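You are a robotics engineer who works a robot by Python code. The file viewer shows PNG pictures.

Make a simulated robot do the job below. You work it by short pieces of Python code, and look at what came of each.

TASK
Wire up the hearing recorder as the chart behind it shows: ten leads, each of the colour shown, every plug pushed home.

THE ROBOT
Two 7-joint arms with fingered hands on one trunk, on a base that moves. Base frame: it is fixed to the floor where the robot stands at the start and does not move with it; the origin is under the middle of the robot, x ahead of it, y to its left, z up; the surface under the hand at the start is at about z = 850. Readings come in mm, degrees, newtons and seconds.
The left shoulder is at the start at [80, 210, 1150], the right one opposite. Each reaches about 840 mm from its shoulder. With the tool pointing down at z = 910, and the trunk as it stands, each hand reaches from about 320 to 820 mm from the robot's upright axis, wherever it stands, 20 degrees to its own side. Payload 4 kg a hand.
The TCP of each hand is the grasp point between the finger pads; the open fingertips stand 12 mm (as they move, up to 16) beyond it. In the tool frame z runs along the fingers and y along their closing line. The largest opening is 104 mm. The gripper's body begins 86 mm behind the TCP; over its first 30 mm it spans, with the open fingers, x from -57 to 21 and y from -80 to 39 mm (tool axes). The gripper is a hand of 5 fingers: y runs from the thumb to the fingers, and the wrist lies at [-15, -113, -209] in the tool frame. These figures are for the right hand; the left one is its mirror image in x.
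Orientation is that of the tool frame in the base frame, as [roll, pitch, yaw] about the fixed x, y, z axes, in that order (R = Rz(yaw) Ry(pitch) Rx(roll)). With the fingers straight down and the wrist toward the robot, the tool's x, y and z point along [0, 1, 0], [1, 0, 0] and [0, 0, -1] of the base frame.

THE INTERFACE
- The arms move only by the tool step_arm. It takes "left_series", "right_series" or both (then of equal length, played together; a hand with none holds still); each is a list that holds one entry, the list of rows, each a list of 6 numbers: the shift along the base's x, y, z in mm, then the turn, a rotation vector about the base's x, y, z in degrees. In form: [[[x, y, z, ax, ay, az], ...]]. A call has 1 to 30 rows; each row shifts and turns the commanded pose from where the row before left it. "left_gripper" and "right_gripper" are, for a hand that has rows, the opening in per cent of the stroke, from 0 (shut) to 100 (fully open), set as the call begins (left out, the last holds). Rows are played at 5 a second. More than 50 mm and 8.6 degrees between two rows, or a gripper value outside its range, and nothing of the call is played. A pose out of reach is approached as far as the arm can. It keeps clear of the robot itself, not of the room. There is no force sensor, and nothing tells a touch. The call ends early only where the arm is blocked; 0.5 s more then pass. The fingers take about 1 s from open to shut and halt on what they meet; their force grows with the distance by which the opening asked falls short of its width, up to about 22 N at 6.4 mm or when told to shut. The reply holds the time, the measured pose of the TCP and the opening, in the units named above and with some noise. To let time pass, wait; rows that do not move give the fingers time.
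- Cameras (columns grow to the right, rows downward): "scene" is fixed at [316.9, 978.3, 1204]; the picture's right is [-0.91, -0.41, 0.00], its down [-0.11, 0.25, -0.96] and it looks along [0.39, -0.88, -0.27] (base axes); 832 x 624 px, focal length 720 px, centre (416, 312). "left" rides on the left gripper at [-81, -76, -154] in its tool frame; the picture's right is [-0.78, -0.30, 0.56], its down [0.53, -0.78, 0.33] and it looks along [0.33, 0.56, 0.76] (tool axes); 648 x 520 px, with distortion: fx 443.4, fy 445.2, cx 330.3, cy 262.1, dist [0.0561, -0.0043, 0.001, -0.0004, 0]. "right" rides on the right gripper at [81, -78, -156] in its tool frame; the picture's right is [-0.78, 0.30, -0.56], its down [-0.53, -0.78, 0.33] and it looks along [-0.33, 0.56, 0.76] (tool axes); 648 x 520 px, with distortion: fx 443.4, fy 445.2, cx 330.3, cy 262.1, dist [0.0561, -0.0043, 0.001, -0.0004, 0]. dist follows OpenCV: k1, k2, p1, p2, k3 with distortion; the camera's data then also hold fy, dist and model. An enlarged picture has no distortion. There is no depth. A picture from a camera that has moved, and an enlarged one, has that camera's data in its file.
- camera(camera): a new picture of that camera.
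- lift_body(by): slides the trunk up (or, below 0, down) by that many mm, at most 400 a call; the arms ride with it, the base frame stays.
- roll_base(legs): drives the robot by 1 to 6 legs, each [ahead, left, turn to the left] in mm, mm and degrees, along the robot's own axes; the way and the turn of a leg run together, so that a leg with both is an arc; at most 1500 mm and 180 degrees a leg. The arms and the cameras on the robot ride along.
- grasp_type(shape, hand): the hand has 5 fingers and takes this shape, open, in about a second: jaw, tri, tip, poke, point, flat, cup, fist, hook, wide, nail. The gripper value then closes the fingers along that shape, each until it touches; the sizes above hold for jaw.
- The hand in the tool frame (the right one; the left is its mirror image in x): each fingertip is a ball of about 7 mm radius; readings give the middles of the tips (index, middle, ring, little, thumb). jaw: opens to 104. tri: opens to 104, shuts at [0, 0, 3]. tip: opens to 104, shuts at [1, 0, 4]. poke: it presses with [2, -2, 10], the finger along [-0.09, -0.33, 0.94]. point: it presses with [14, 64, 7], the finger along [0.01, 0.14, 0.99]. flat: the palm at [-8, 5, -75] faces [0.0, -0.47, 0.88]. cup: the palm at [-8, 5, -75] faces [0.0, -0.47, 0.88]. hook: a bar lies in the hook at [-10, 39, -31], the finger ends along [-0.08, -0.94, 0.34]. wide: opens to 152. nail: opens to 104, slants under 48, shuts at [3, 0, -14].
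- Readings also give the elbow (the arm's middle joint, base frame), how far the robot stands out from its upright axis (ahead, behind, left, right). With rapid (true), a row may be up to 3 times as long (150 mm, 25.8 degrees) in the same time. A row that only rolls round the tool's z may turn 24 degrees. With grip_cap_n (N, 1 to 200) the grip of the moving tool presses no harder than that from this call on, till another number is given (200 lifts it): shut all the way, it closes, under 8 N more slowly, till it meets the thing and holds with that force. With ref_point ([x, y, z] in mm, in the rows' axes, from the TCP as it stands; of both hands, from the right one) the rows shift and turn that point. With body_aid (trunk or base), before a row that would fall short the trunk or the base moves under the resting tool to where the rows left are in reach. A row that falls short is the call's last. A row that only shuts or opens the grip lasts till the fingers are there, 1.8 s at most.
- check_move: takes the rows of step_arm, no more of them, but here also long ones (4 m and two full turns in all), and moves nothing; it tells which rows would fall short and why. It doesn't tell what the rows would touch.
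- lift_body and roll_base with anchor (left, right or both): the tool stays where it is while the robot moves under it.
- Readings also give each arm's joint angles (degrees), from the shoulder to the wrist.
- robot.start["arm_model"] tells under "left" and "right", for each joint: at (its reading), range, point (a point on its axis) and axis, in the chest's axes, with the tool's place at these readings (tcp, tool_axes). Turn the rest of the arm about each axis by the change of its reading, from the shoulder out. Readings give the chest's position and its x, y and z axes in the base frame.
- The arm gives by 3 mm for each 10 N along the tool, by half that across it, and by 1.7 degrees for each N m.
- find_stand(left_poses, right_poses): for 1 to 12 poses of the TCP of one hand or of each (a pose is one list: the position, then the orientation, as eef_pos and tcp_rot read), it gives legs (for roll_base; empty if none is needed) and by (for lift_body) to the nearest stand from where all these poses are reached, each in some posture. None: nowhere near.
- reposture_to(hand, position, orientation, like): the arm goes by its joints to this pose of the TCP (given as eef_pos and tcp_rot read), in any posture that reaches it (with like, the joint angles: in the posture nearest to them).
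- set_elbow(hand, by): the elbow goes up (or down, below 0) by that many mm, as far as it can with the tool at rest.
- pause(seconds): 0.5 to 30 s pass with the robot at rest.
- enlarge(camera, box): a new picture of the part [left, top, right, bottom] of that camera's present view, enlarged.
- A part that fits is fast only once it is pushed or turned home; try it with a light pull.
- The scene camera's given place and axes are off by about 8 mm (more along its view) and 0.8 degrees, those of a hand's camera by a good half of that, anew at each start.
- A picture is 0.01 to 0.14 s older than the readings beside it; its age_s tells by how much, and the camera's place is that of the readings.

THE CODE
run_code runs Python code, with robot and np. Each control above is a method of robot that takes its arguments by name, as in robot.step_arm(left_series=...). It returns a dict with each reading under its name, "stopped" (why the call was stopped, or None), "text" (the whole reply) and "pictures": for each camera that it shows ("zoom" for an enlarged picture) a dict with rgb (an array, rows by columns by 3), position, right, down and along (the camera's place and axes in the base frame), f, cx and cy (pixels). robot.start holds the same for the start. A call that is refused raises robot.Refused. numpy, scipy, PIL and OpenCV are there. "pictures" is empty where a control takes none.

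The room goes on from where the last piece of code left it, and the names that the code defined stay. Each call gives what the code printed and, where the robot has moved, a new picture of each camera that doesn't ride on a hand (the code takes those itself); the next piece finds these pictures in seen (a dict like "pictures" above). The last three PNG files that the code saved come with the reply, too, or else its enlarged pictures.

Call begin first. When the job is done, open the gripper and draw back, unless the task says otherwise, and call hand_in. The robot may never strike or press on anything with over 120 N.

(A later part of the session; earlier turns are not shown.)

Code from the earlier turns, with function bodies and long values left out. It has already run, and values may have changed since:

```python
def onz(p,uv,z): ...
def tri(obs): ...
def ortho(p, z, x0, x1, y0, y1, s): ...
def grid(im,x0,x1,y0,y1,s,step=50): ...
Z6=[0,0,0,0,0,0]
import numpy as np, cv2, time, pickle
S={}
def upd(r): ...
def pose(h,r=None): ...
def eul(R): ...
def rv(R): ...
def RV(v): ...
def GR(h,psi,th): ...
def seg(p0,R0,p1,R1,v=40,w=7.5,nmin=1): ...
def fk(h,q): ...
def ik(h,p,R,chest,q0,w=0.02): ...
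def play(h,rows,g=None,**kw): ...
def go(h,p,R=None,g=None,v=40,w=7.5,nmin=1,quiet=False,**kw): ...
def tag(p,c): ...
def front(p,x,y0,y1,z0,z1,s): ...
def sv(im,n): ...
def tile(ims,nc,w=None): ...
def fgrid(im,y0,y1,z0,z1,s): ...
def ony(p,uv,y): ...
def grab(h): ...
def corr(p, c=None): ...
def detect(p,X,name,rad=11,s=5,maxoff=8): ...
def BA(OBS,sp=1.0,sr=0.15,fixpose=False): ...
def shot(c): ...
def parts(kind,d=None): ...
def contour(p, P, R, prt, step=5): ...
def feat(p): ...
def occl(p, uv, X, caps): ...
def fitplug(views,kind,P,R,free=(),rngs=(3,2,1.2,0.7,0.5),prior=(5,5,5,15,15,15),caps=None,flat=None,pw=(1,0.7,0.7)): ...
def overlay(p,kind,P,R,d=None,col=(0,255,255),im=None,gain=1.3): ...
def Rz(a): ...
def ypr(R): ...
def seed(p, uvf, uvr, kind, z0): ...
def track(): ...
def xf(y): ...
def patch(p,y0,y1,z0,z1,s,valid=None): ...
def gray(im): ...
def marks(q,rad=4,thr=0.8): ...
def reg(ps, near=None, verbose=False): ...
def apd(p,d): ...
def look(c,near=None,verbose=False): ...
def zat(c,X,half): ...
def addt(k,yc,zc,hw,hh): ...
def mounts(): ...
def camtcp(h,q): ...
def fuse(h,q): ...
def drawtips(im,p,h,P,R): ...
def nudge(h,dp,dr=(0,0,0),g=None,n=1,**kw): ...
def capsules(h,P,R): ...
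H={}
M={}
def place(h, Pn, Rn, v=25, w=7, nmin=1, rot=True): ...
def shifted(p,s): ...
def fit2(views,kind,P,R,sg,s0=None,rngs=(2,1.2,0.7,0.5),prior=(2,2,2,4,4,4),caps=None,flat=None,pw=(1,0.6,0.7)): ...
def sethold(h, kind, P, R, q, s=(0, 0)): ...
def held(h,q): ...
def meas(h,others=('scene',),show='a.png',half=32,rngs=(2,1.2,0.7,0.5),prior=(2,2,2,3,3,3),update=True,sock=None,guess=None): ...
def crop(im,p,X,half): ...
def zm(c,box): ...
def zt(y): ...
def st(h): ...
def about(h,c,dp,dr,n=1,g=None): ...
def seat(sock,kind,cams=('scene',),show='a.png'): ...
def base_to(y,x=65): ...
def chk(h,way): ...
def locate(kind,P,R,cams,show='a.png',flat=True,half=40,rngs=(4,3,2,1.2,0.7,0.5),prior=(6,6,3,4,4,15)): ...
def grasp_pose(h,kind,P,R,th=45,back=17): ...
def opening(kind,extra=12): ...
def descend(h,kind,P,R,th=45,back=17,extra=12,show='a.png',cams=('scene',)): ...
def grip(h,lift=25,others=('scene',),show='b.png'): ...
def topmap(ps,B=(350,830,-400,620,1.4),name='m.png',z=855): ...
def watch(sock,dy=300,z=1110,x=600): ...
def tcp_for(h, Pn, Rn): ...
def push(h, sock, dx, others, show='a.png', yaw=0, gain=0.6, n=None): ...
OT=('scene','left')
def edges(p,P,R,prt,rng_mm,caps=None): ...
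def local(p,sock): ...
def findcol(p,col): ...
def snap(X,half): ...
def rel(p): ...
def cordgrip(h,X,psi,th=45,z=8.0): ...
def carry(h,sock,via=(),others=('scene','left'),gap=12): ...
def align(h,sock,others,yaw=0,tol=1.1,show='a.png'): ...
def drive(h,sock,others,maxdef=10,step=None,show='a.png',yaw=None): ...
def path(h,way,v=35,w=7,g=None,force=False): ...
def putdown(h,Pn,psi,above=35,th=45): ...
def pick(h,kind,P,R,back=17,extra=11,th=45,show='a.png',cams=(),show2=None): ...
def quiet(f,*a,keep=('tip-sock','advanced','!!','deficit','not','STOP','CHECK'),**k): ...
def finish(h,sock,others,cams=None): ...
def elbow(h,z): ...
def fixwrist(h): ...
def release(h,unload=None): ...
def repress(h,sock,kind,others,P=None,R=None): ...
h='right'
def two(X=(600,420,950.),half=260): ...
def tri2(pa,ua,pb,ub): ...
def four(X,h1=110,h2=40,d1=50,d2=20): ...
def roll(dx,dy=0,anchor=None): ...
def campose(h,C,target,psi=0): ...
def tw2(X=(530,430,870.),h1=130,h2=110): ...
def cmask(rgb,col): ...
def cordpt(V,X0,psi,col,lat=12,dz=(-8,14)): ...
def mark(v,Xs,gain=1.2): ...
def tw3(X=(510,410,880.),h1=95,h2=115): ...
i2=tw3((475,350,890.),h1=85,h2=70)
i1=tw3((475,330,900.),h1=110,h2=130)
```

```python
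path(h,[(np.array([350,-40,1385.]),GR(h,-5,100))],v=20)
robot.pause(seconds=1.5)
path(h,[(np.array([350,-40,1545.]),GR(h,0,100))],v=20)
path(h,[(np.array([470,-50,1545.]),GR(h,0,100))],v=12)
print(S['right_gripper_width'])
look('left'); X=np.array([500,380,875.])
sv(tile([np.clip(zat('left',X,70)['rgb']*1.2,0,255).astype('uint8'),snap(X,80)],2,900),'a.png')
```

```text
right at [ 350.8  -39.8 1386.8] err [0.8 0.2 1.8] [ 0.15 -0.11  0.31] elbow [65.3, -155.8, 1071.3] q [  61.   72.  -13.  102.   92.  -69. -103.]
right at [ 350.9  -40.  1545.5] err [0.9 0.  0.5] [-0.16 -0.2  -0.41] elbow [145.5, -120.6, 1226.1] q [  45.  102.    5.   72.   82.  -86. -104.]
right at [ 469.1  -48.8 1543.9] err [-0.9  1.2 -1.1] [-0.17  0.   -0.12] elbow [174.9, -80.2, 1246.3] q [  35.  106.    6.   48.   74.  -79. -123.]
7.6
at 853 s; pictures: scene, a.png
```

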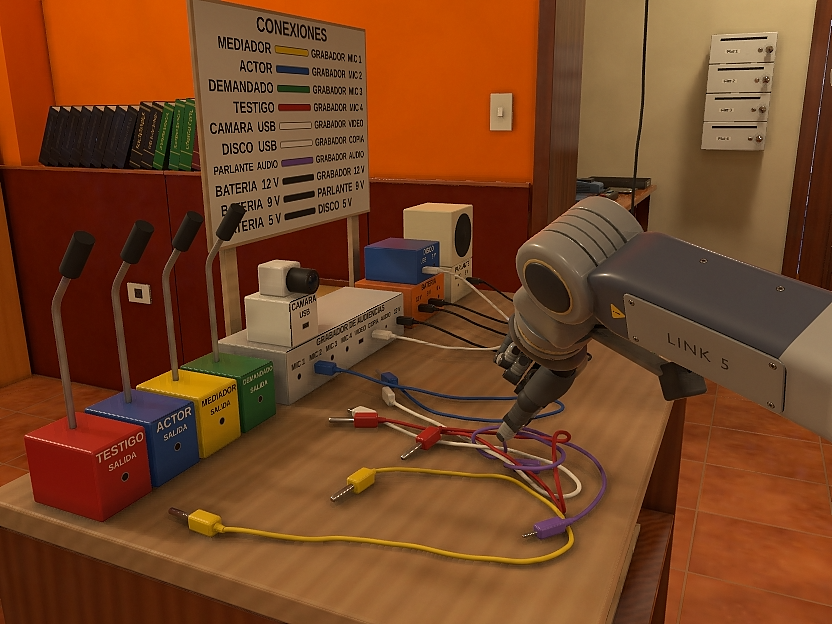

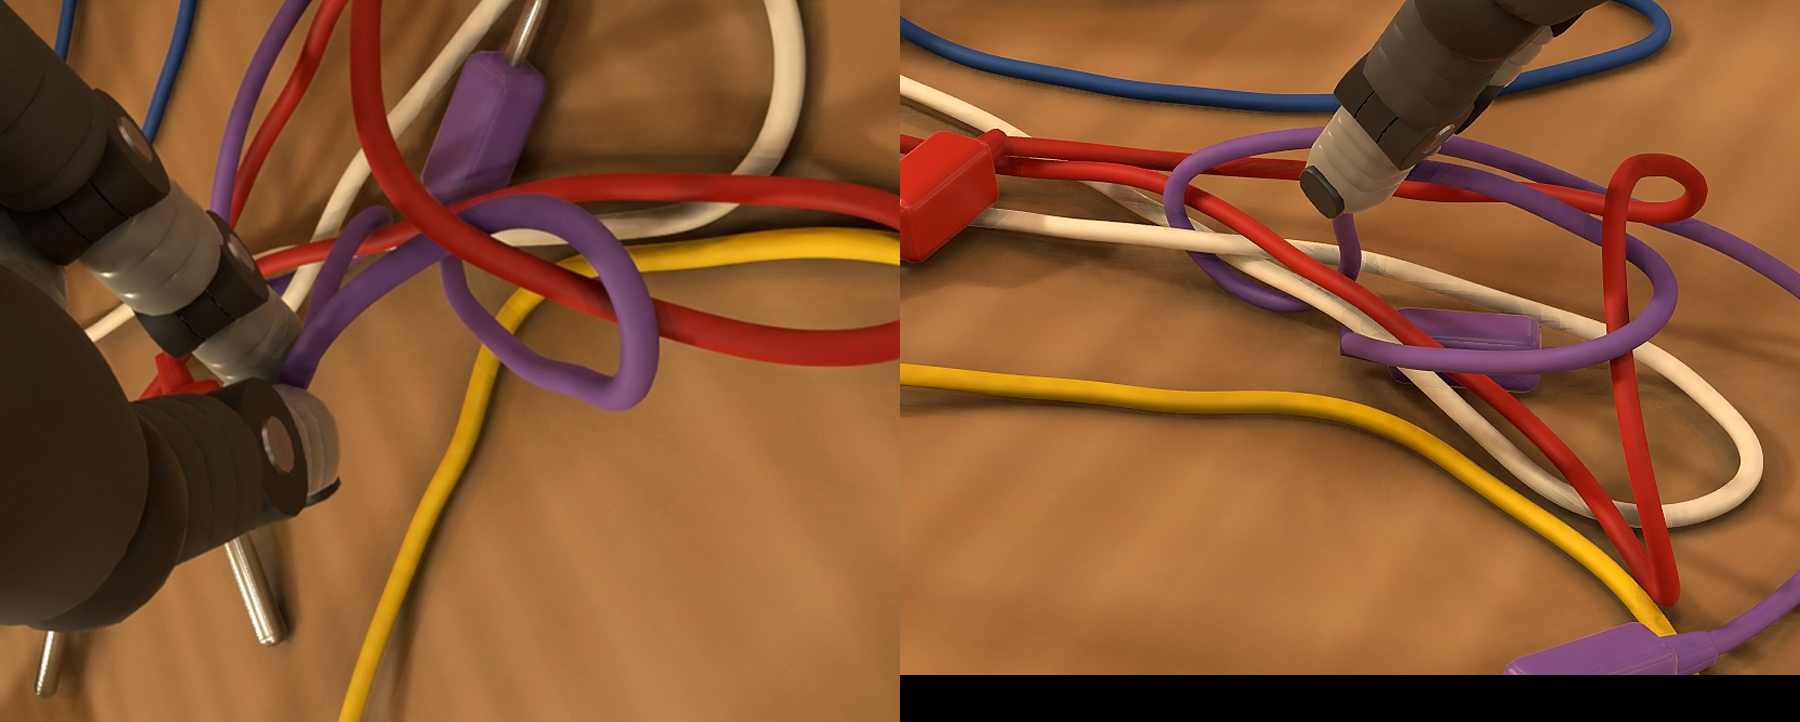

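```python
def tw4(X,h1=90,h2=100):
    look('left'); X=np.array(X,float); return tile([np.clip(zat('left',X,h1)['rgb']*1.2,0,255).astype('uint8'),snap(X,h2)],2,800)
nudge('left',[10,10,30],n=5); i1=tw4((500,390,895))
nudge('left',[5,5,25],n=5); i2=tw4((505,395,905))
sv(np.vstack([np.array(i1),np.array(i2)]),'a.png')
```

```text
at 860 s; pictures: scene, a.png
```

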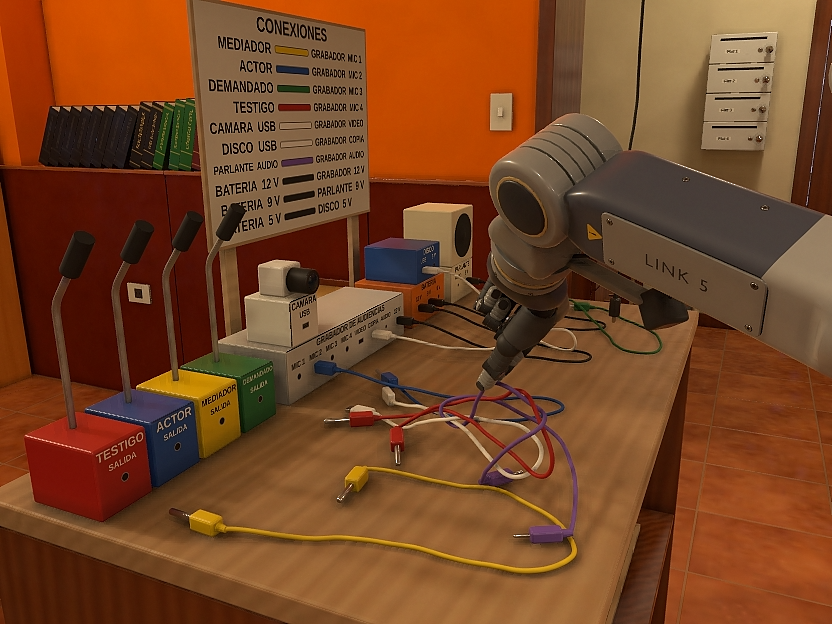

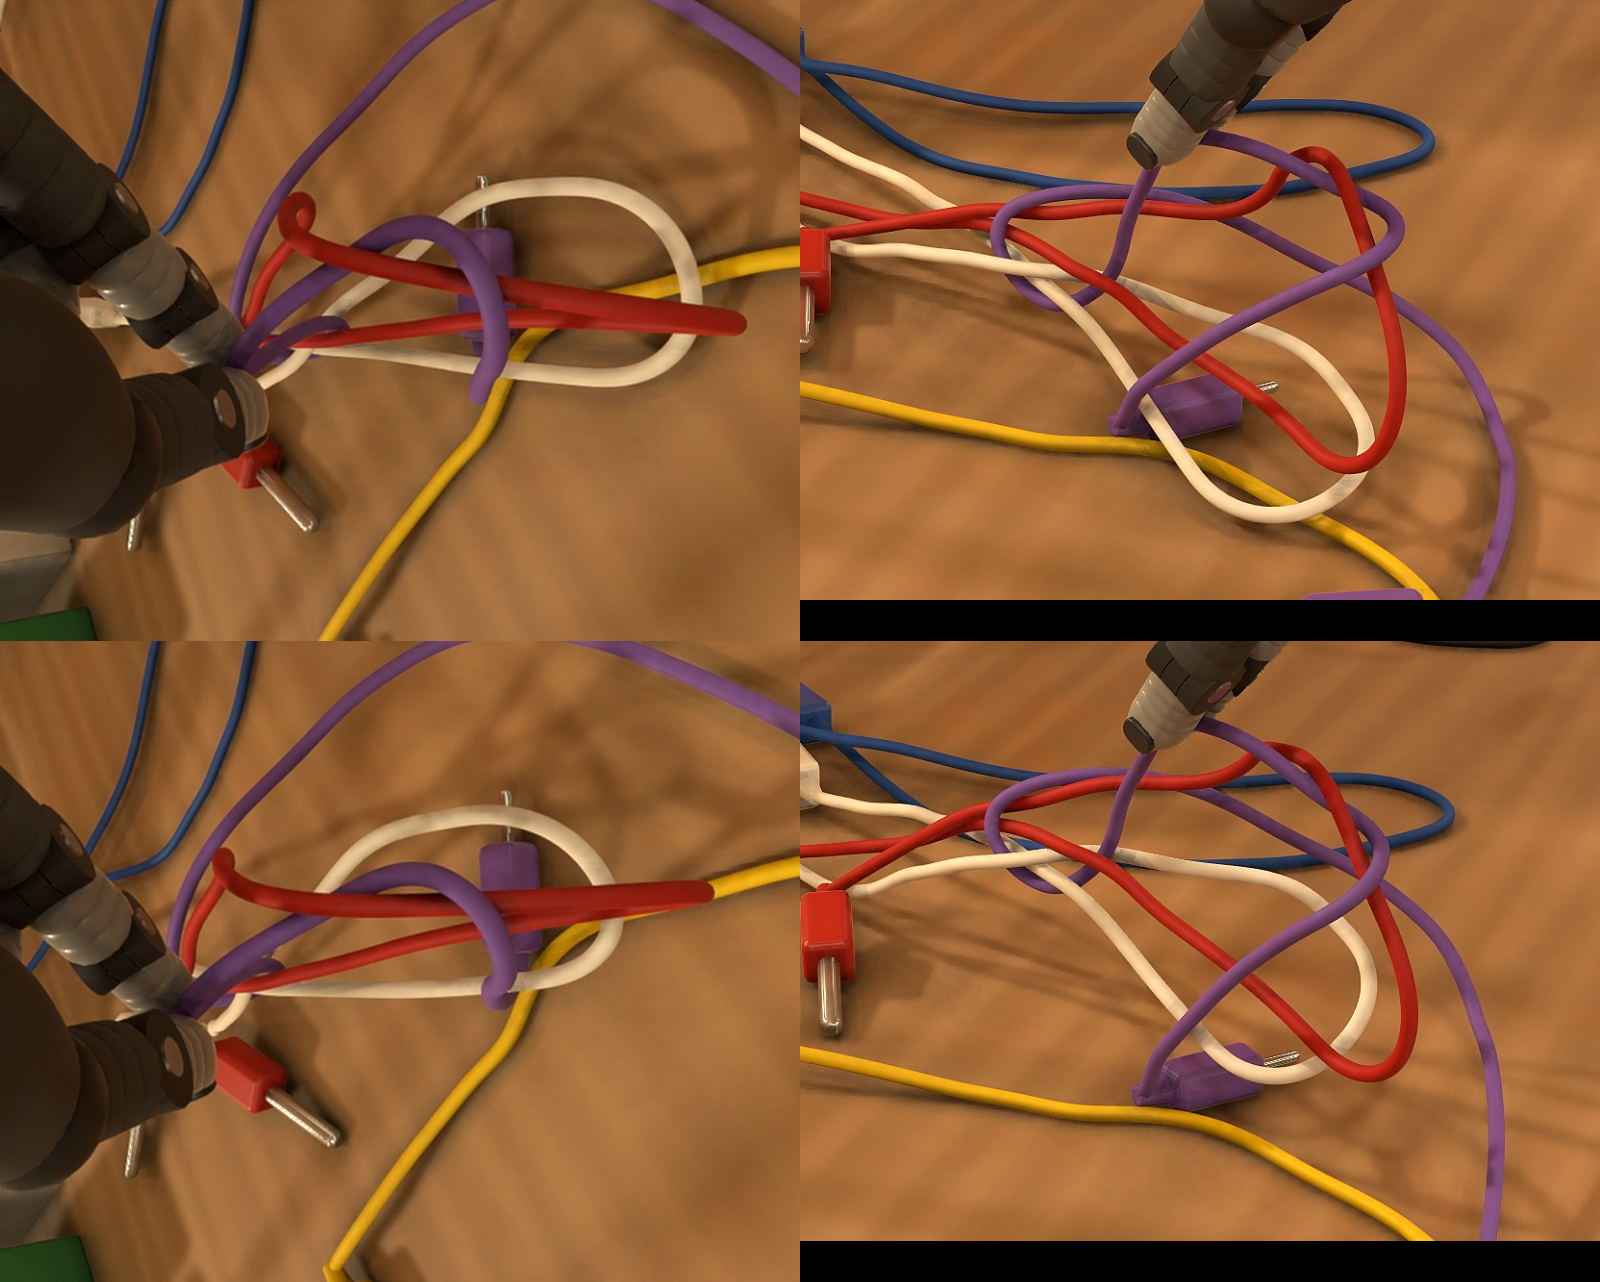

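```python
nudge('left',[20,0,30],n=5); nudge('left',[50,-10,5],n=7); i1=tw4((560,385,925),h1=100,h2=120)
nudge('left',[-25,-25,-25],n=6); i2=tw4((540,365,905),h1=100,h2=120)
sv(np.vstack([np.array(i1),np.array(i2)]),'a.png'); print(pose('left')[0])
```

```text
[551.3 366.5 981.4]
at 869 s; pictures: scene, a.png
```

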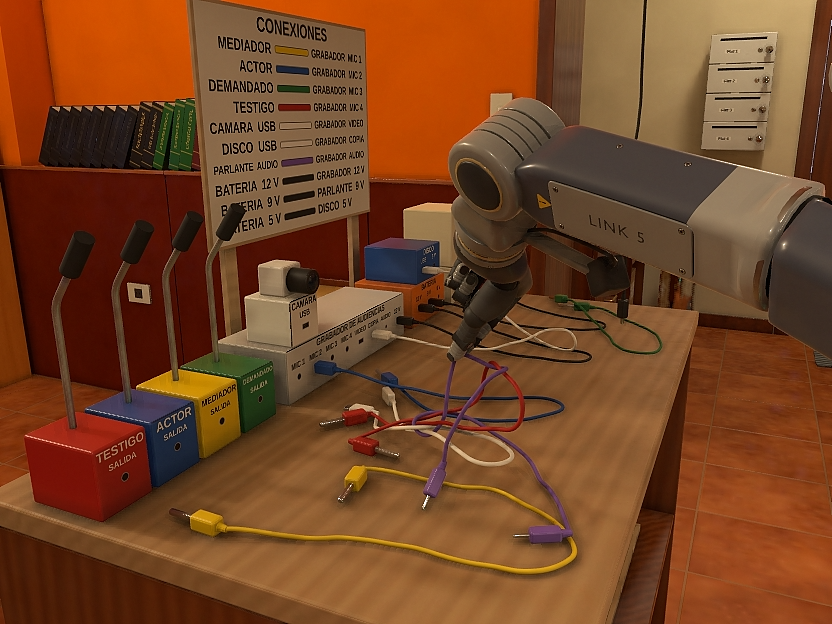

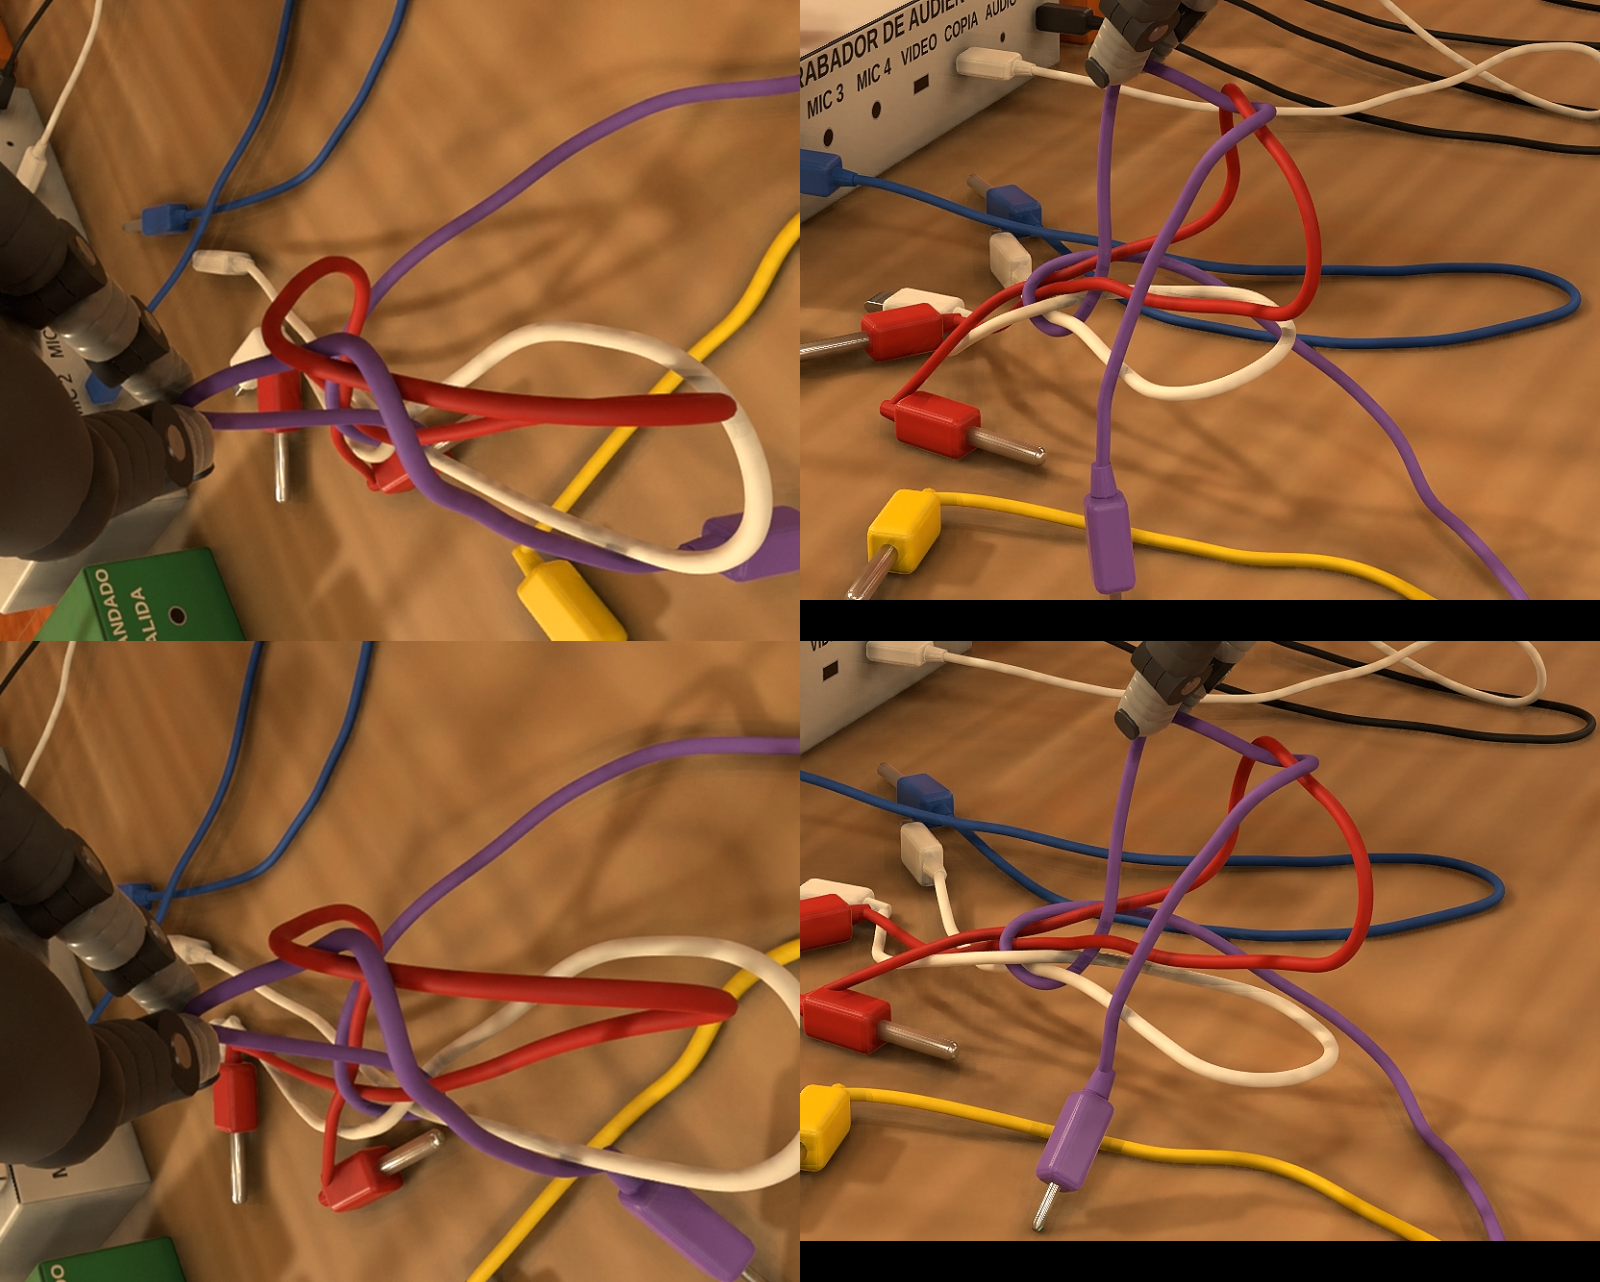

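```python
nudge('left',[-45,-5,-45],n=7); nudge('left',[-16,-12,-62],n=7)
print(pose('left')[0])
play('left',[Z6]*4,g=14,grip_cap_n=200)
nudge('left',[-8,0,18],n=3); nudge('left',[-10,20,70],n=4)
path('left',[(np.array([500,560,1090.]),GR('left',0,12))])
look('left'); X=np.array([560,380,860.])
sv(tile([np.clip(zat('left',X,200)['rgb']*1.2,0,255).astype('uint8'),snap(X,170)],2,950),'a.png')
```

```text
[490.1 348.9 876.4]
left at [ 500.5  559.2 1087.9] err [ 0.5 -0.8 -2.1] [-0.2  -0.1  -0.44] elbow [187.4, 666.2, 1191.4] q [ 29.  93. -55.  29.  99. -98. -90.]
at 879 s; pictures: scene, a.png
```

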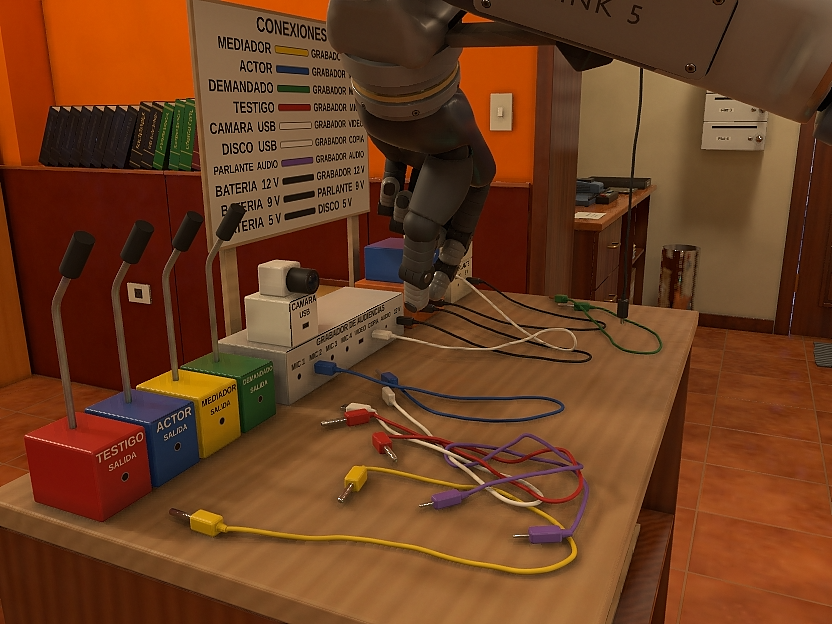

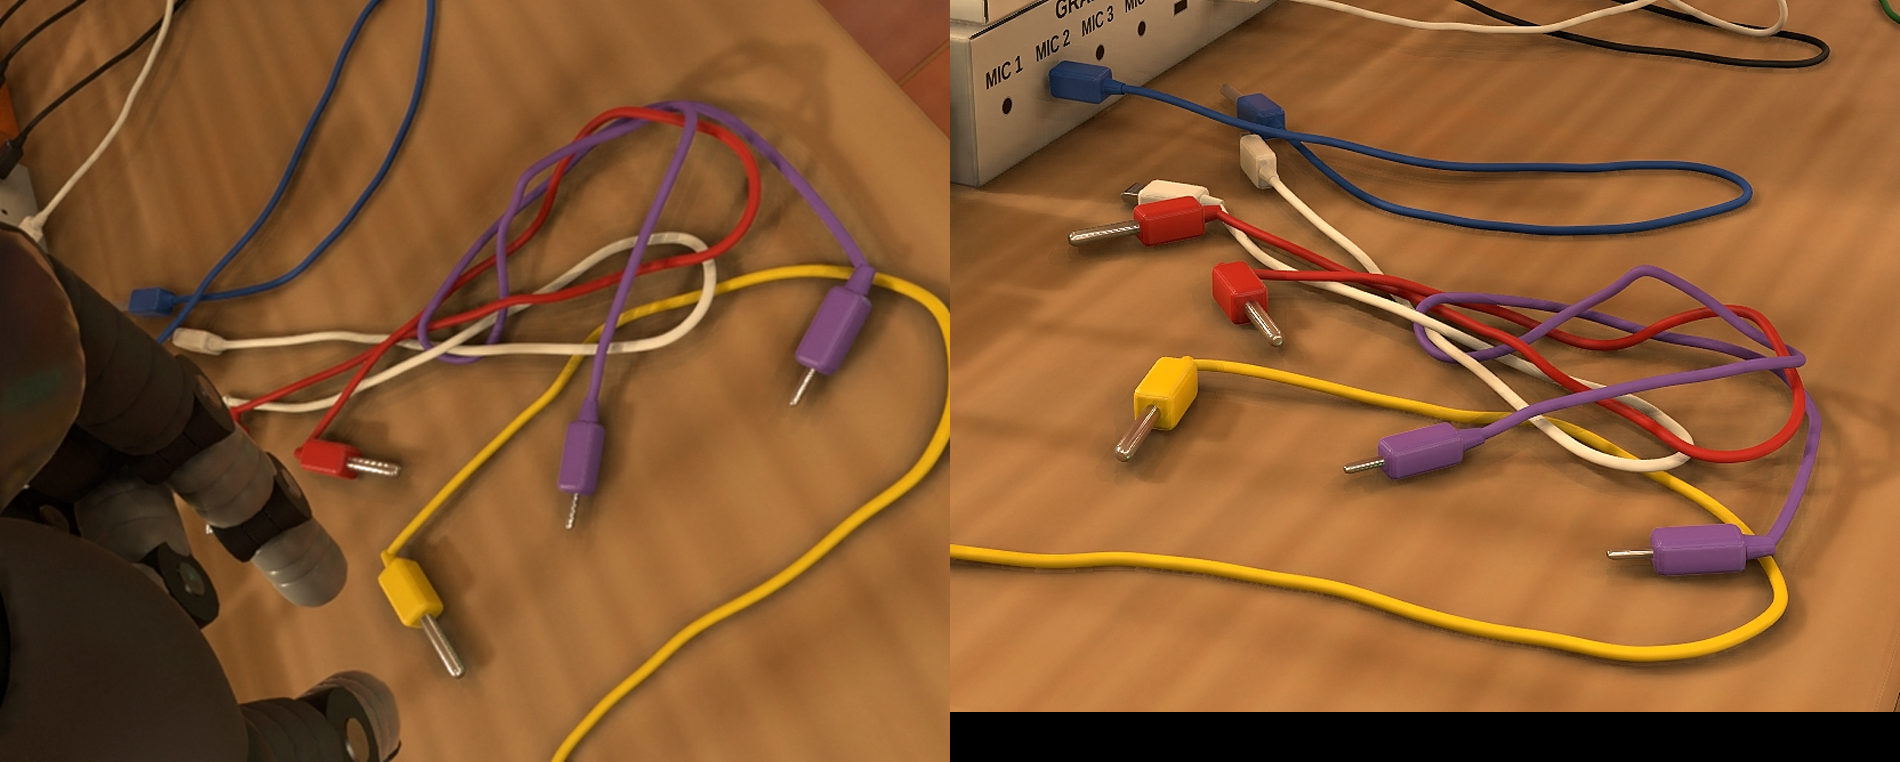

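```python
path('left',[(np.array([420,540,1120.]),GR('left',0,20))])
roll(185,-330,'right')
print(S['right_elbow'],S['right_joint angles'])
watch('B5')
path(h,[(np.array([600,-200,1545.]),GR(h,0,100)),(np.array([715,-225,1530.]),GR(h,0,100))],v=12)
robot.pause(seconds=2)
pl=look('left'); topmap([pl],B=(380,830,-380,100,1.8))
sv(tile([snap(np.array([680,-220,900.]),130),pl['rgb']],2,800),'a.png')
```

```text
left at [ 419.6  540.9 1120.9] err [-0.4  0.9  0.9] [ 0.  -0.1  0.3] elbow [127.6, 735.9, 1147.9] q [ 47.  84. -51.  70.  99. -94. -71.]
base [14.7, 10.0, -0.1] None R [467.2, -49.2, 1543.3] L [581.9, 250.0, 1120.3]
[375.3, -284.3, 1272.6] [15.1, 109.5, -16.7, 96.4, 50.9, -84.8, -65.2]
left at [ 601.7  126.6 1110.5] err [1.7  0.25 0.5 ] [-0.18  0.2   0.32] elbow [330.9, 402.3, 1144.9] q [ 35.  83. -55.  77.  90. -82. -59.]
right at [ 714.7 -225.5 1529.3] err [-0.3 -0.5 -0.7] [0.03 0.2  0.1 ] elbow [375.0, -305.7, 1240.5] q [  20.  103.   -4.   48.   67.  -65. -122.]
at 900 s; pictures: scene, m.png, a.png
```

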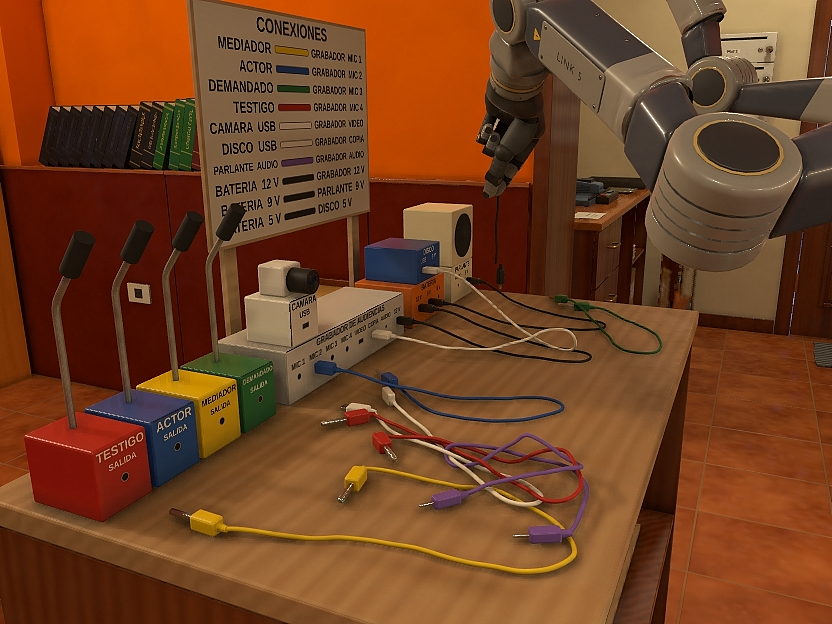

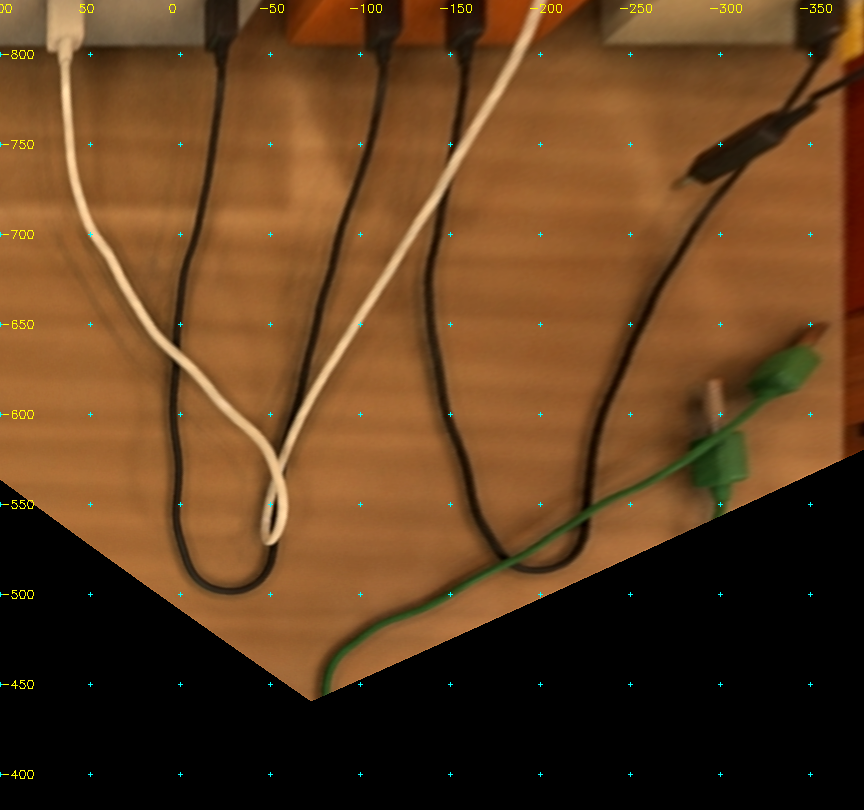

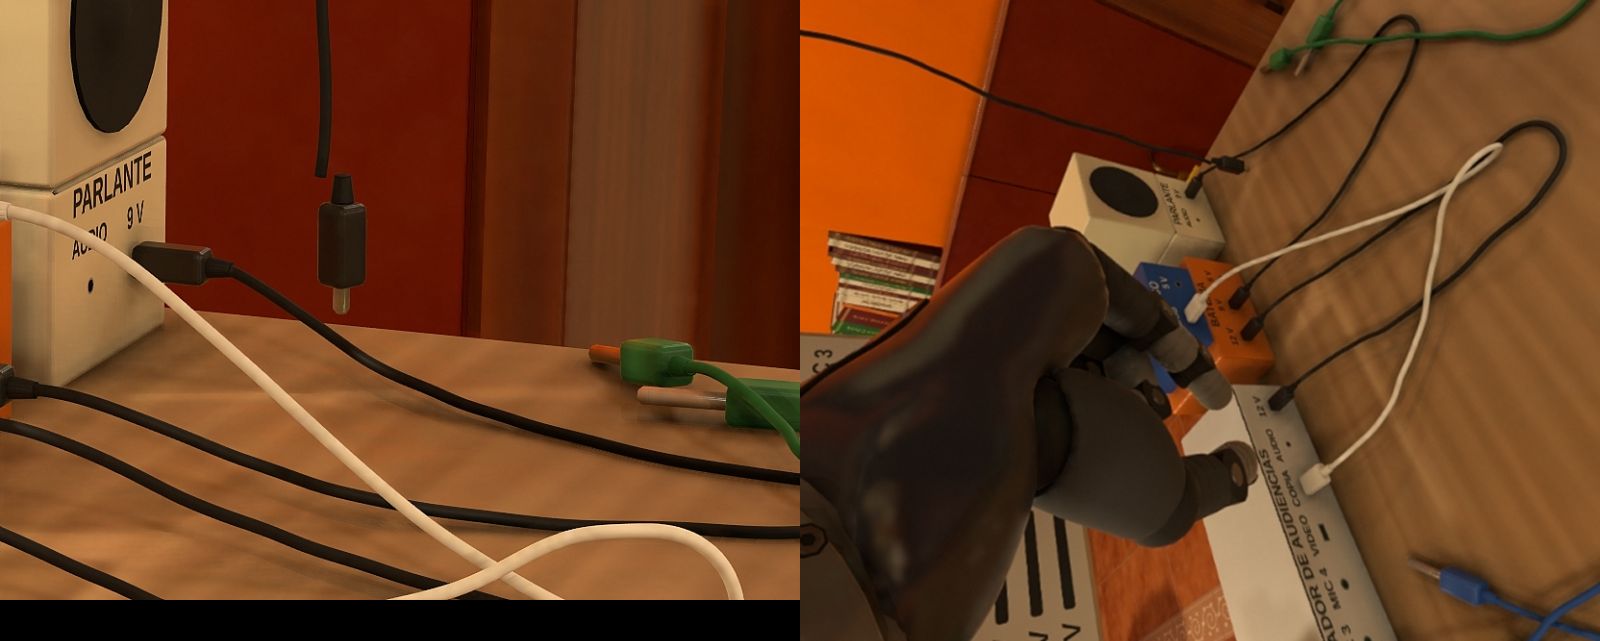

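```python
nudge(h,[5,10,-28],n=6); robot.pause(seconds=1)
nudge(h,[0,0,-9],n=6); robot.pause(seconds=2)
print(pose(h)[0]); pl=look('left')
X=np.array([695,-215,885.])
sv(tile([snap(X,60),zat('left',X,60)['rgb']],2,700),'a.png')
```

```text
[ 720.6 -214.4 1492. ]
at 909 s; pictures: scene, a.png
```

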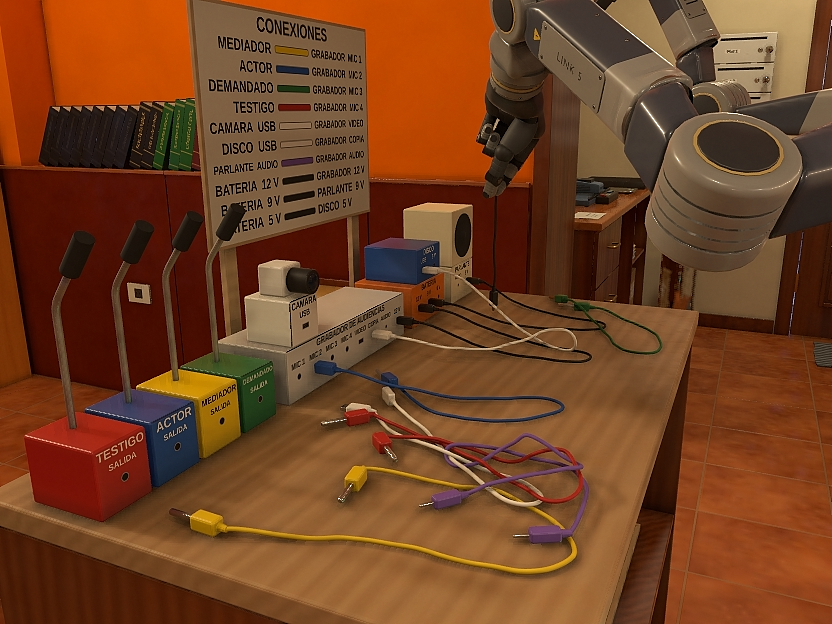

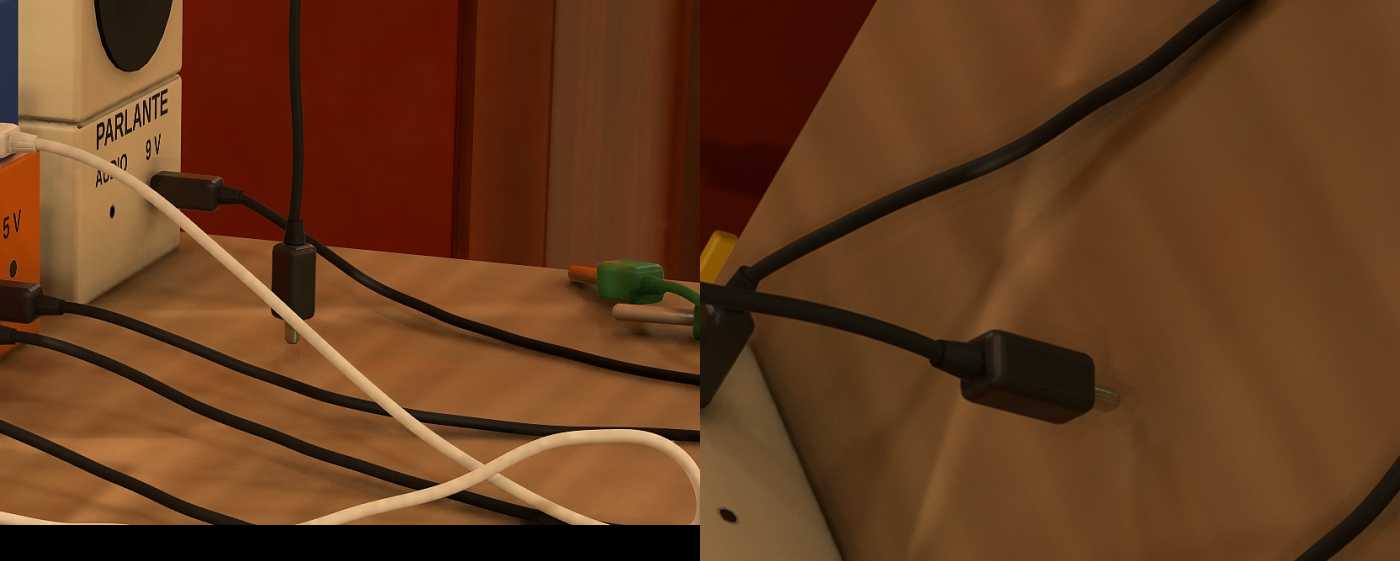

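```python
path('left',[(np.array([600,230,1110.]),GR('left',0,25))])
path(h,[(np.array([675,-212,1472.]),GR(h,0,100)),(np.array([620,-205,1435.]),GR(h,0,100)),(np.array([555,-160,1375.]),GR(h,0,95)),(np.array([505,-85,1295.]),GR(h,0,90)),(np.array([505,-20,1210.]),GR(h,0,80)),(np.array([570,-10,1130.]),GR(h,0,65)),(np.array([650,-100,1030.]),GR(h,0,50)),(np.array([690,-175,975.]),GR(h,0,45))],v=20)
print(S['right_gripper_width'])
base_to(-60,58)
watch('B5')
pl=look('left'); topmap([pl],B=(380,830,-380,100,1.8))
```

```text
left at [ 599.3  229.5 1111.6] err [-0.7 -0.5  1.6] [ 0.27 -0.   -0.47] elbow [292.8, 441.0, 1138.6] q [ 45.  83. -52.  73.  96. -88. -72.]
right at [ 688.  -174.7  975.9] err [-2.   0.3  0.9] [-0.35 -0.1  -0.05] elbow [292.6, -295.2, 983.5] q [  24.   49.  -23.   71.   57.  -75. -101.]
!! elbow low [292.6, -295.2, 983.5]
7.6
base [57.7, -66.3, 0.3] None
left at [ 601.4  126.6 1110.4] err [1.4  0.25 0.4 ] [-0.18  0.1  -0.08] elbow [322.0, 373.4, 1125.7] q [ 47.  79. -52.  86.  95. -87. -63.]
at 924 s; pictures: scene, m.png
```

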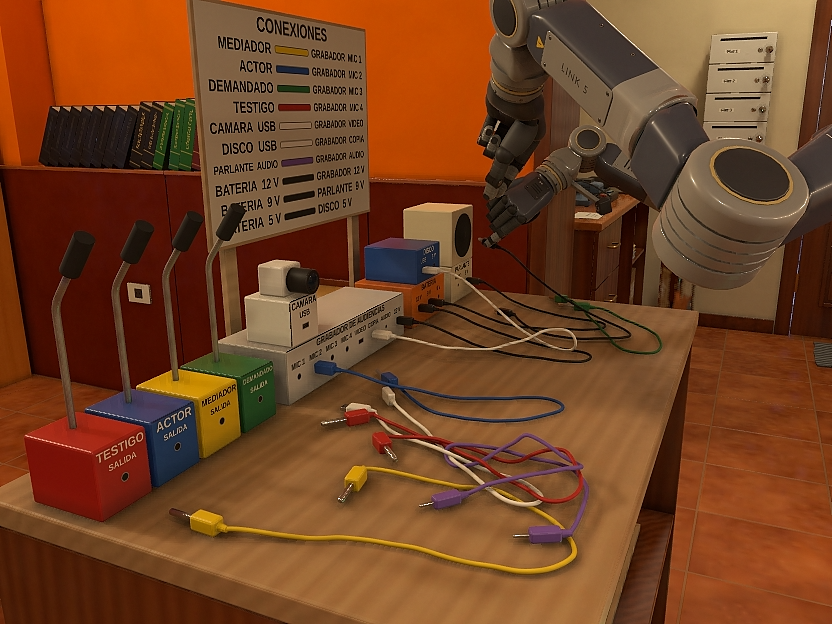

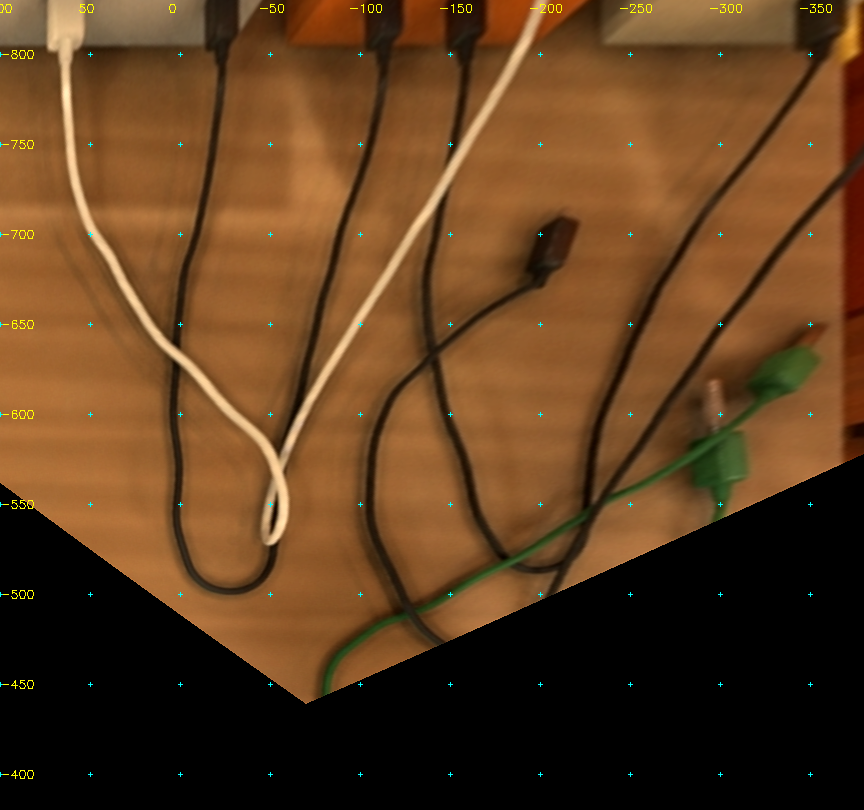

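```python
elbow(h,1085)
quiet(meas,h,(),show=None,prior=(3,3,3,8,8,8),rngs=(4,3,2,1.2,0.7,0.5))
print(H[h]['p'],ypr(M['R']))
carry(h,'B5',via=[([700,-190,940],None)])
e=quiet(align,h,'B5',OT,yaw=2,show='m.png'); print(e)
```

```text
elbow [385.5, -142.5, 1086.8] [ -24.   70.   73.   71.   -9.  -94. -142.]
ypr [  2.09 -16.83  -2.06] [(40, 42)] w 6.7
[ -0.85  47.44 193.83] [  2.09 -16.83  -2.06]
right at [ 768.6 -171.7  886.4] err [-0.88 -0.4  -0.29] [-0.05 -0.17 -0.08] elbow [400.0, -167.5, 1088.4] q [ -18.   71.   73.   40.  -18.  -77. -125.]
ypr [-7.55 -1.31 -4.51] [(18, 22), (43, 68), (39, 44)] w 6.7 tip-sock [-12.06  -3.2   -1.2 ] front-sock [-21.28  -1.98  -1.41]
ypr [ 2.46 -0.54  4.97] [(37, 42), (35, 71), (36, 48)] w 7.3 tip-sock [-6.92 -0.43  0.18] front-sock [-16.21  -0.83   0.09]
ypr [1.79 0.41 1.66] [(31, 37), (35, 68), (40, 50)] w 7.3 tip-sock [-6.95  0.49  0.78] front-sock [-16.24   0.2    0.85]
ypr [ 5.35 -0.26  0.78] [(41, 44), (35, 67), (33, 41)] w 7.2 tip-sock [-1.74  1.2  -0.69] front-sock [-11.     0.33  -0.73]
ypr [ 2.4  -0.08  0.37] [(27, 34), (36, 57), (41, 49)] w 6.2 tip-sock [-2.89  0.24  0.17] front-sock [-12.18  -0.15   0.15]
[-2.89  0.24  0.17]
at 933 s; pictures: scene, m.png
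```

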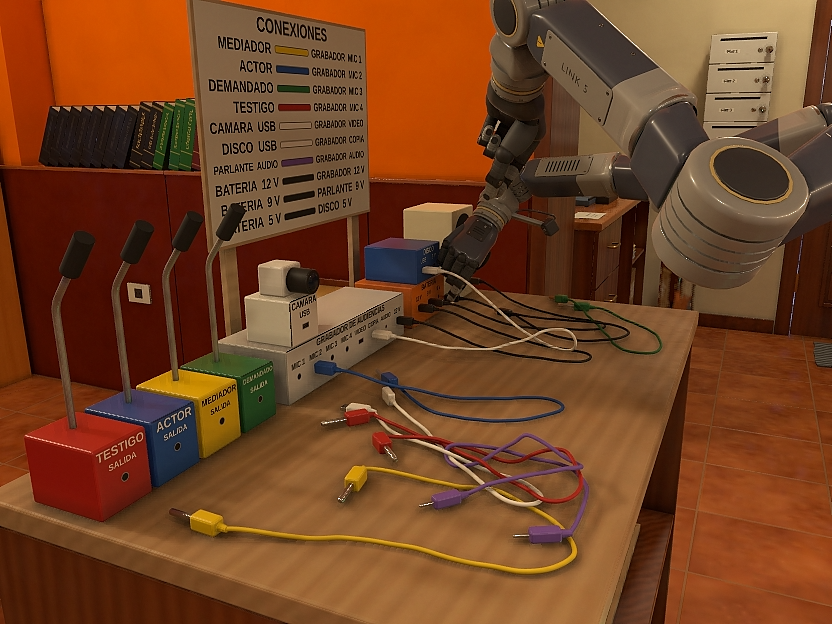

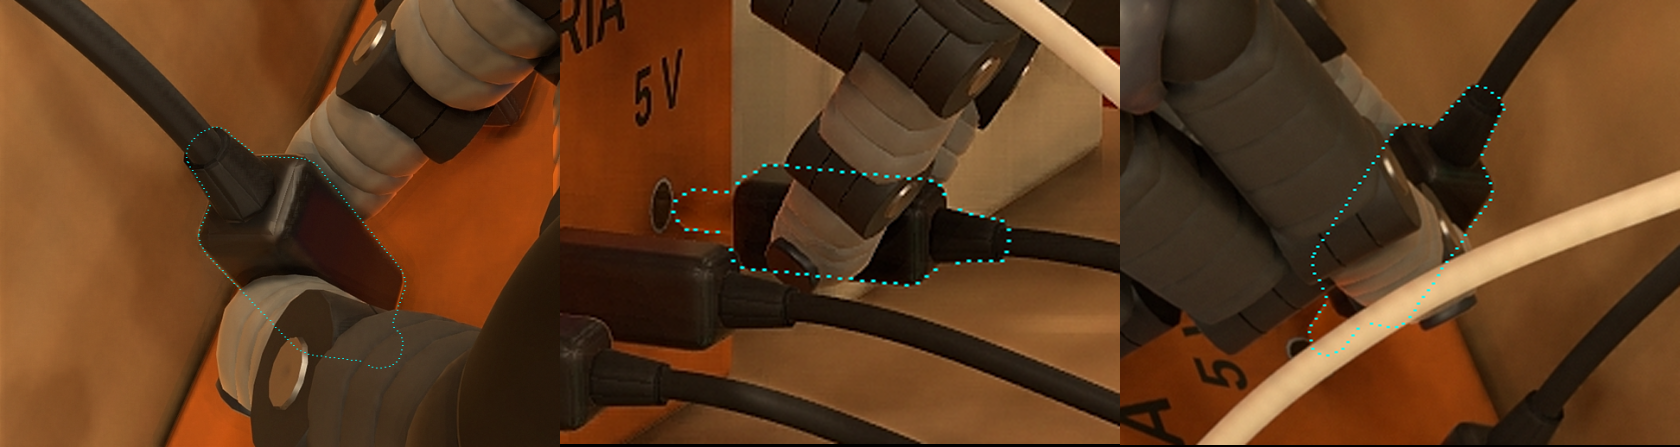

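```python
P_,R_=pose(h); print(P_,np.degrees(np.arccos(-R_[2,2])))
print([np.round(P_+R_@np.array(t)) for t in S['right_fingertips']])
X=np.array([785,-165,925.]); look('left')
sv(tile([snap(X,70),np.clip(zat('left',X,70)['rgb']*1.3,0,255).astype('uint8'),look('right')['rgb']],2,800),'a.png')
```

```text
[ 779.1 -172.4  887.7] 26.634134349230003
[array([ 780., -161.,  884.]), array([ 761., -174.,  945.]), array([ 772., -175.,  958.]), array([ 781., -175.,  967.]), array([ 781., -184.,  886.])]
at 933 s; pictures: a.png
```

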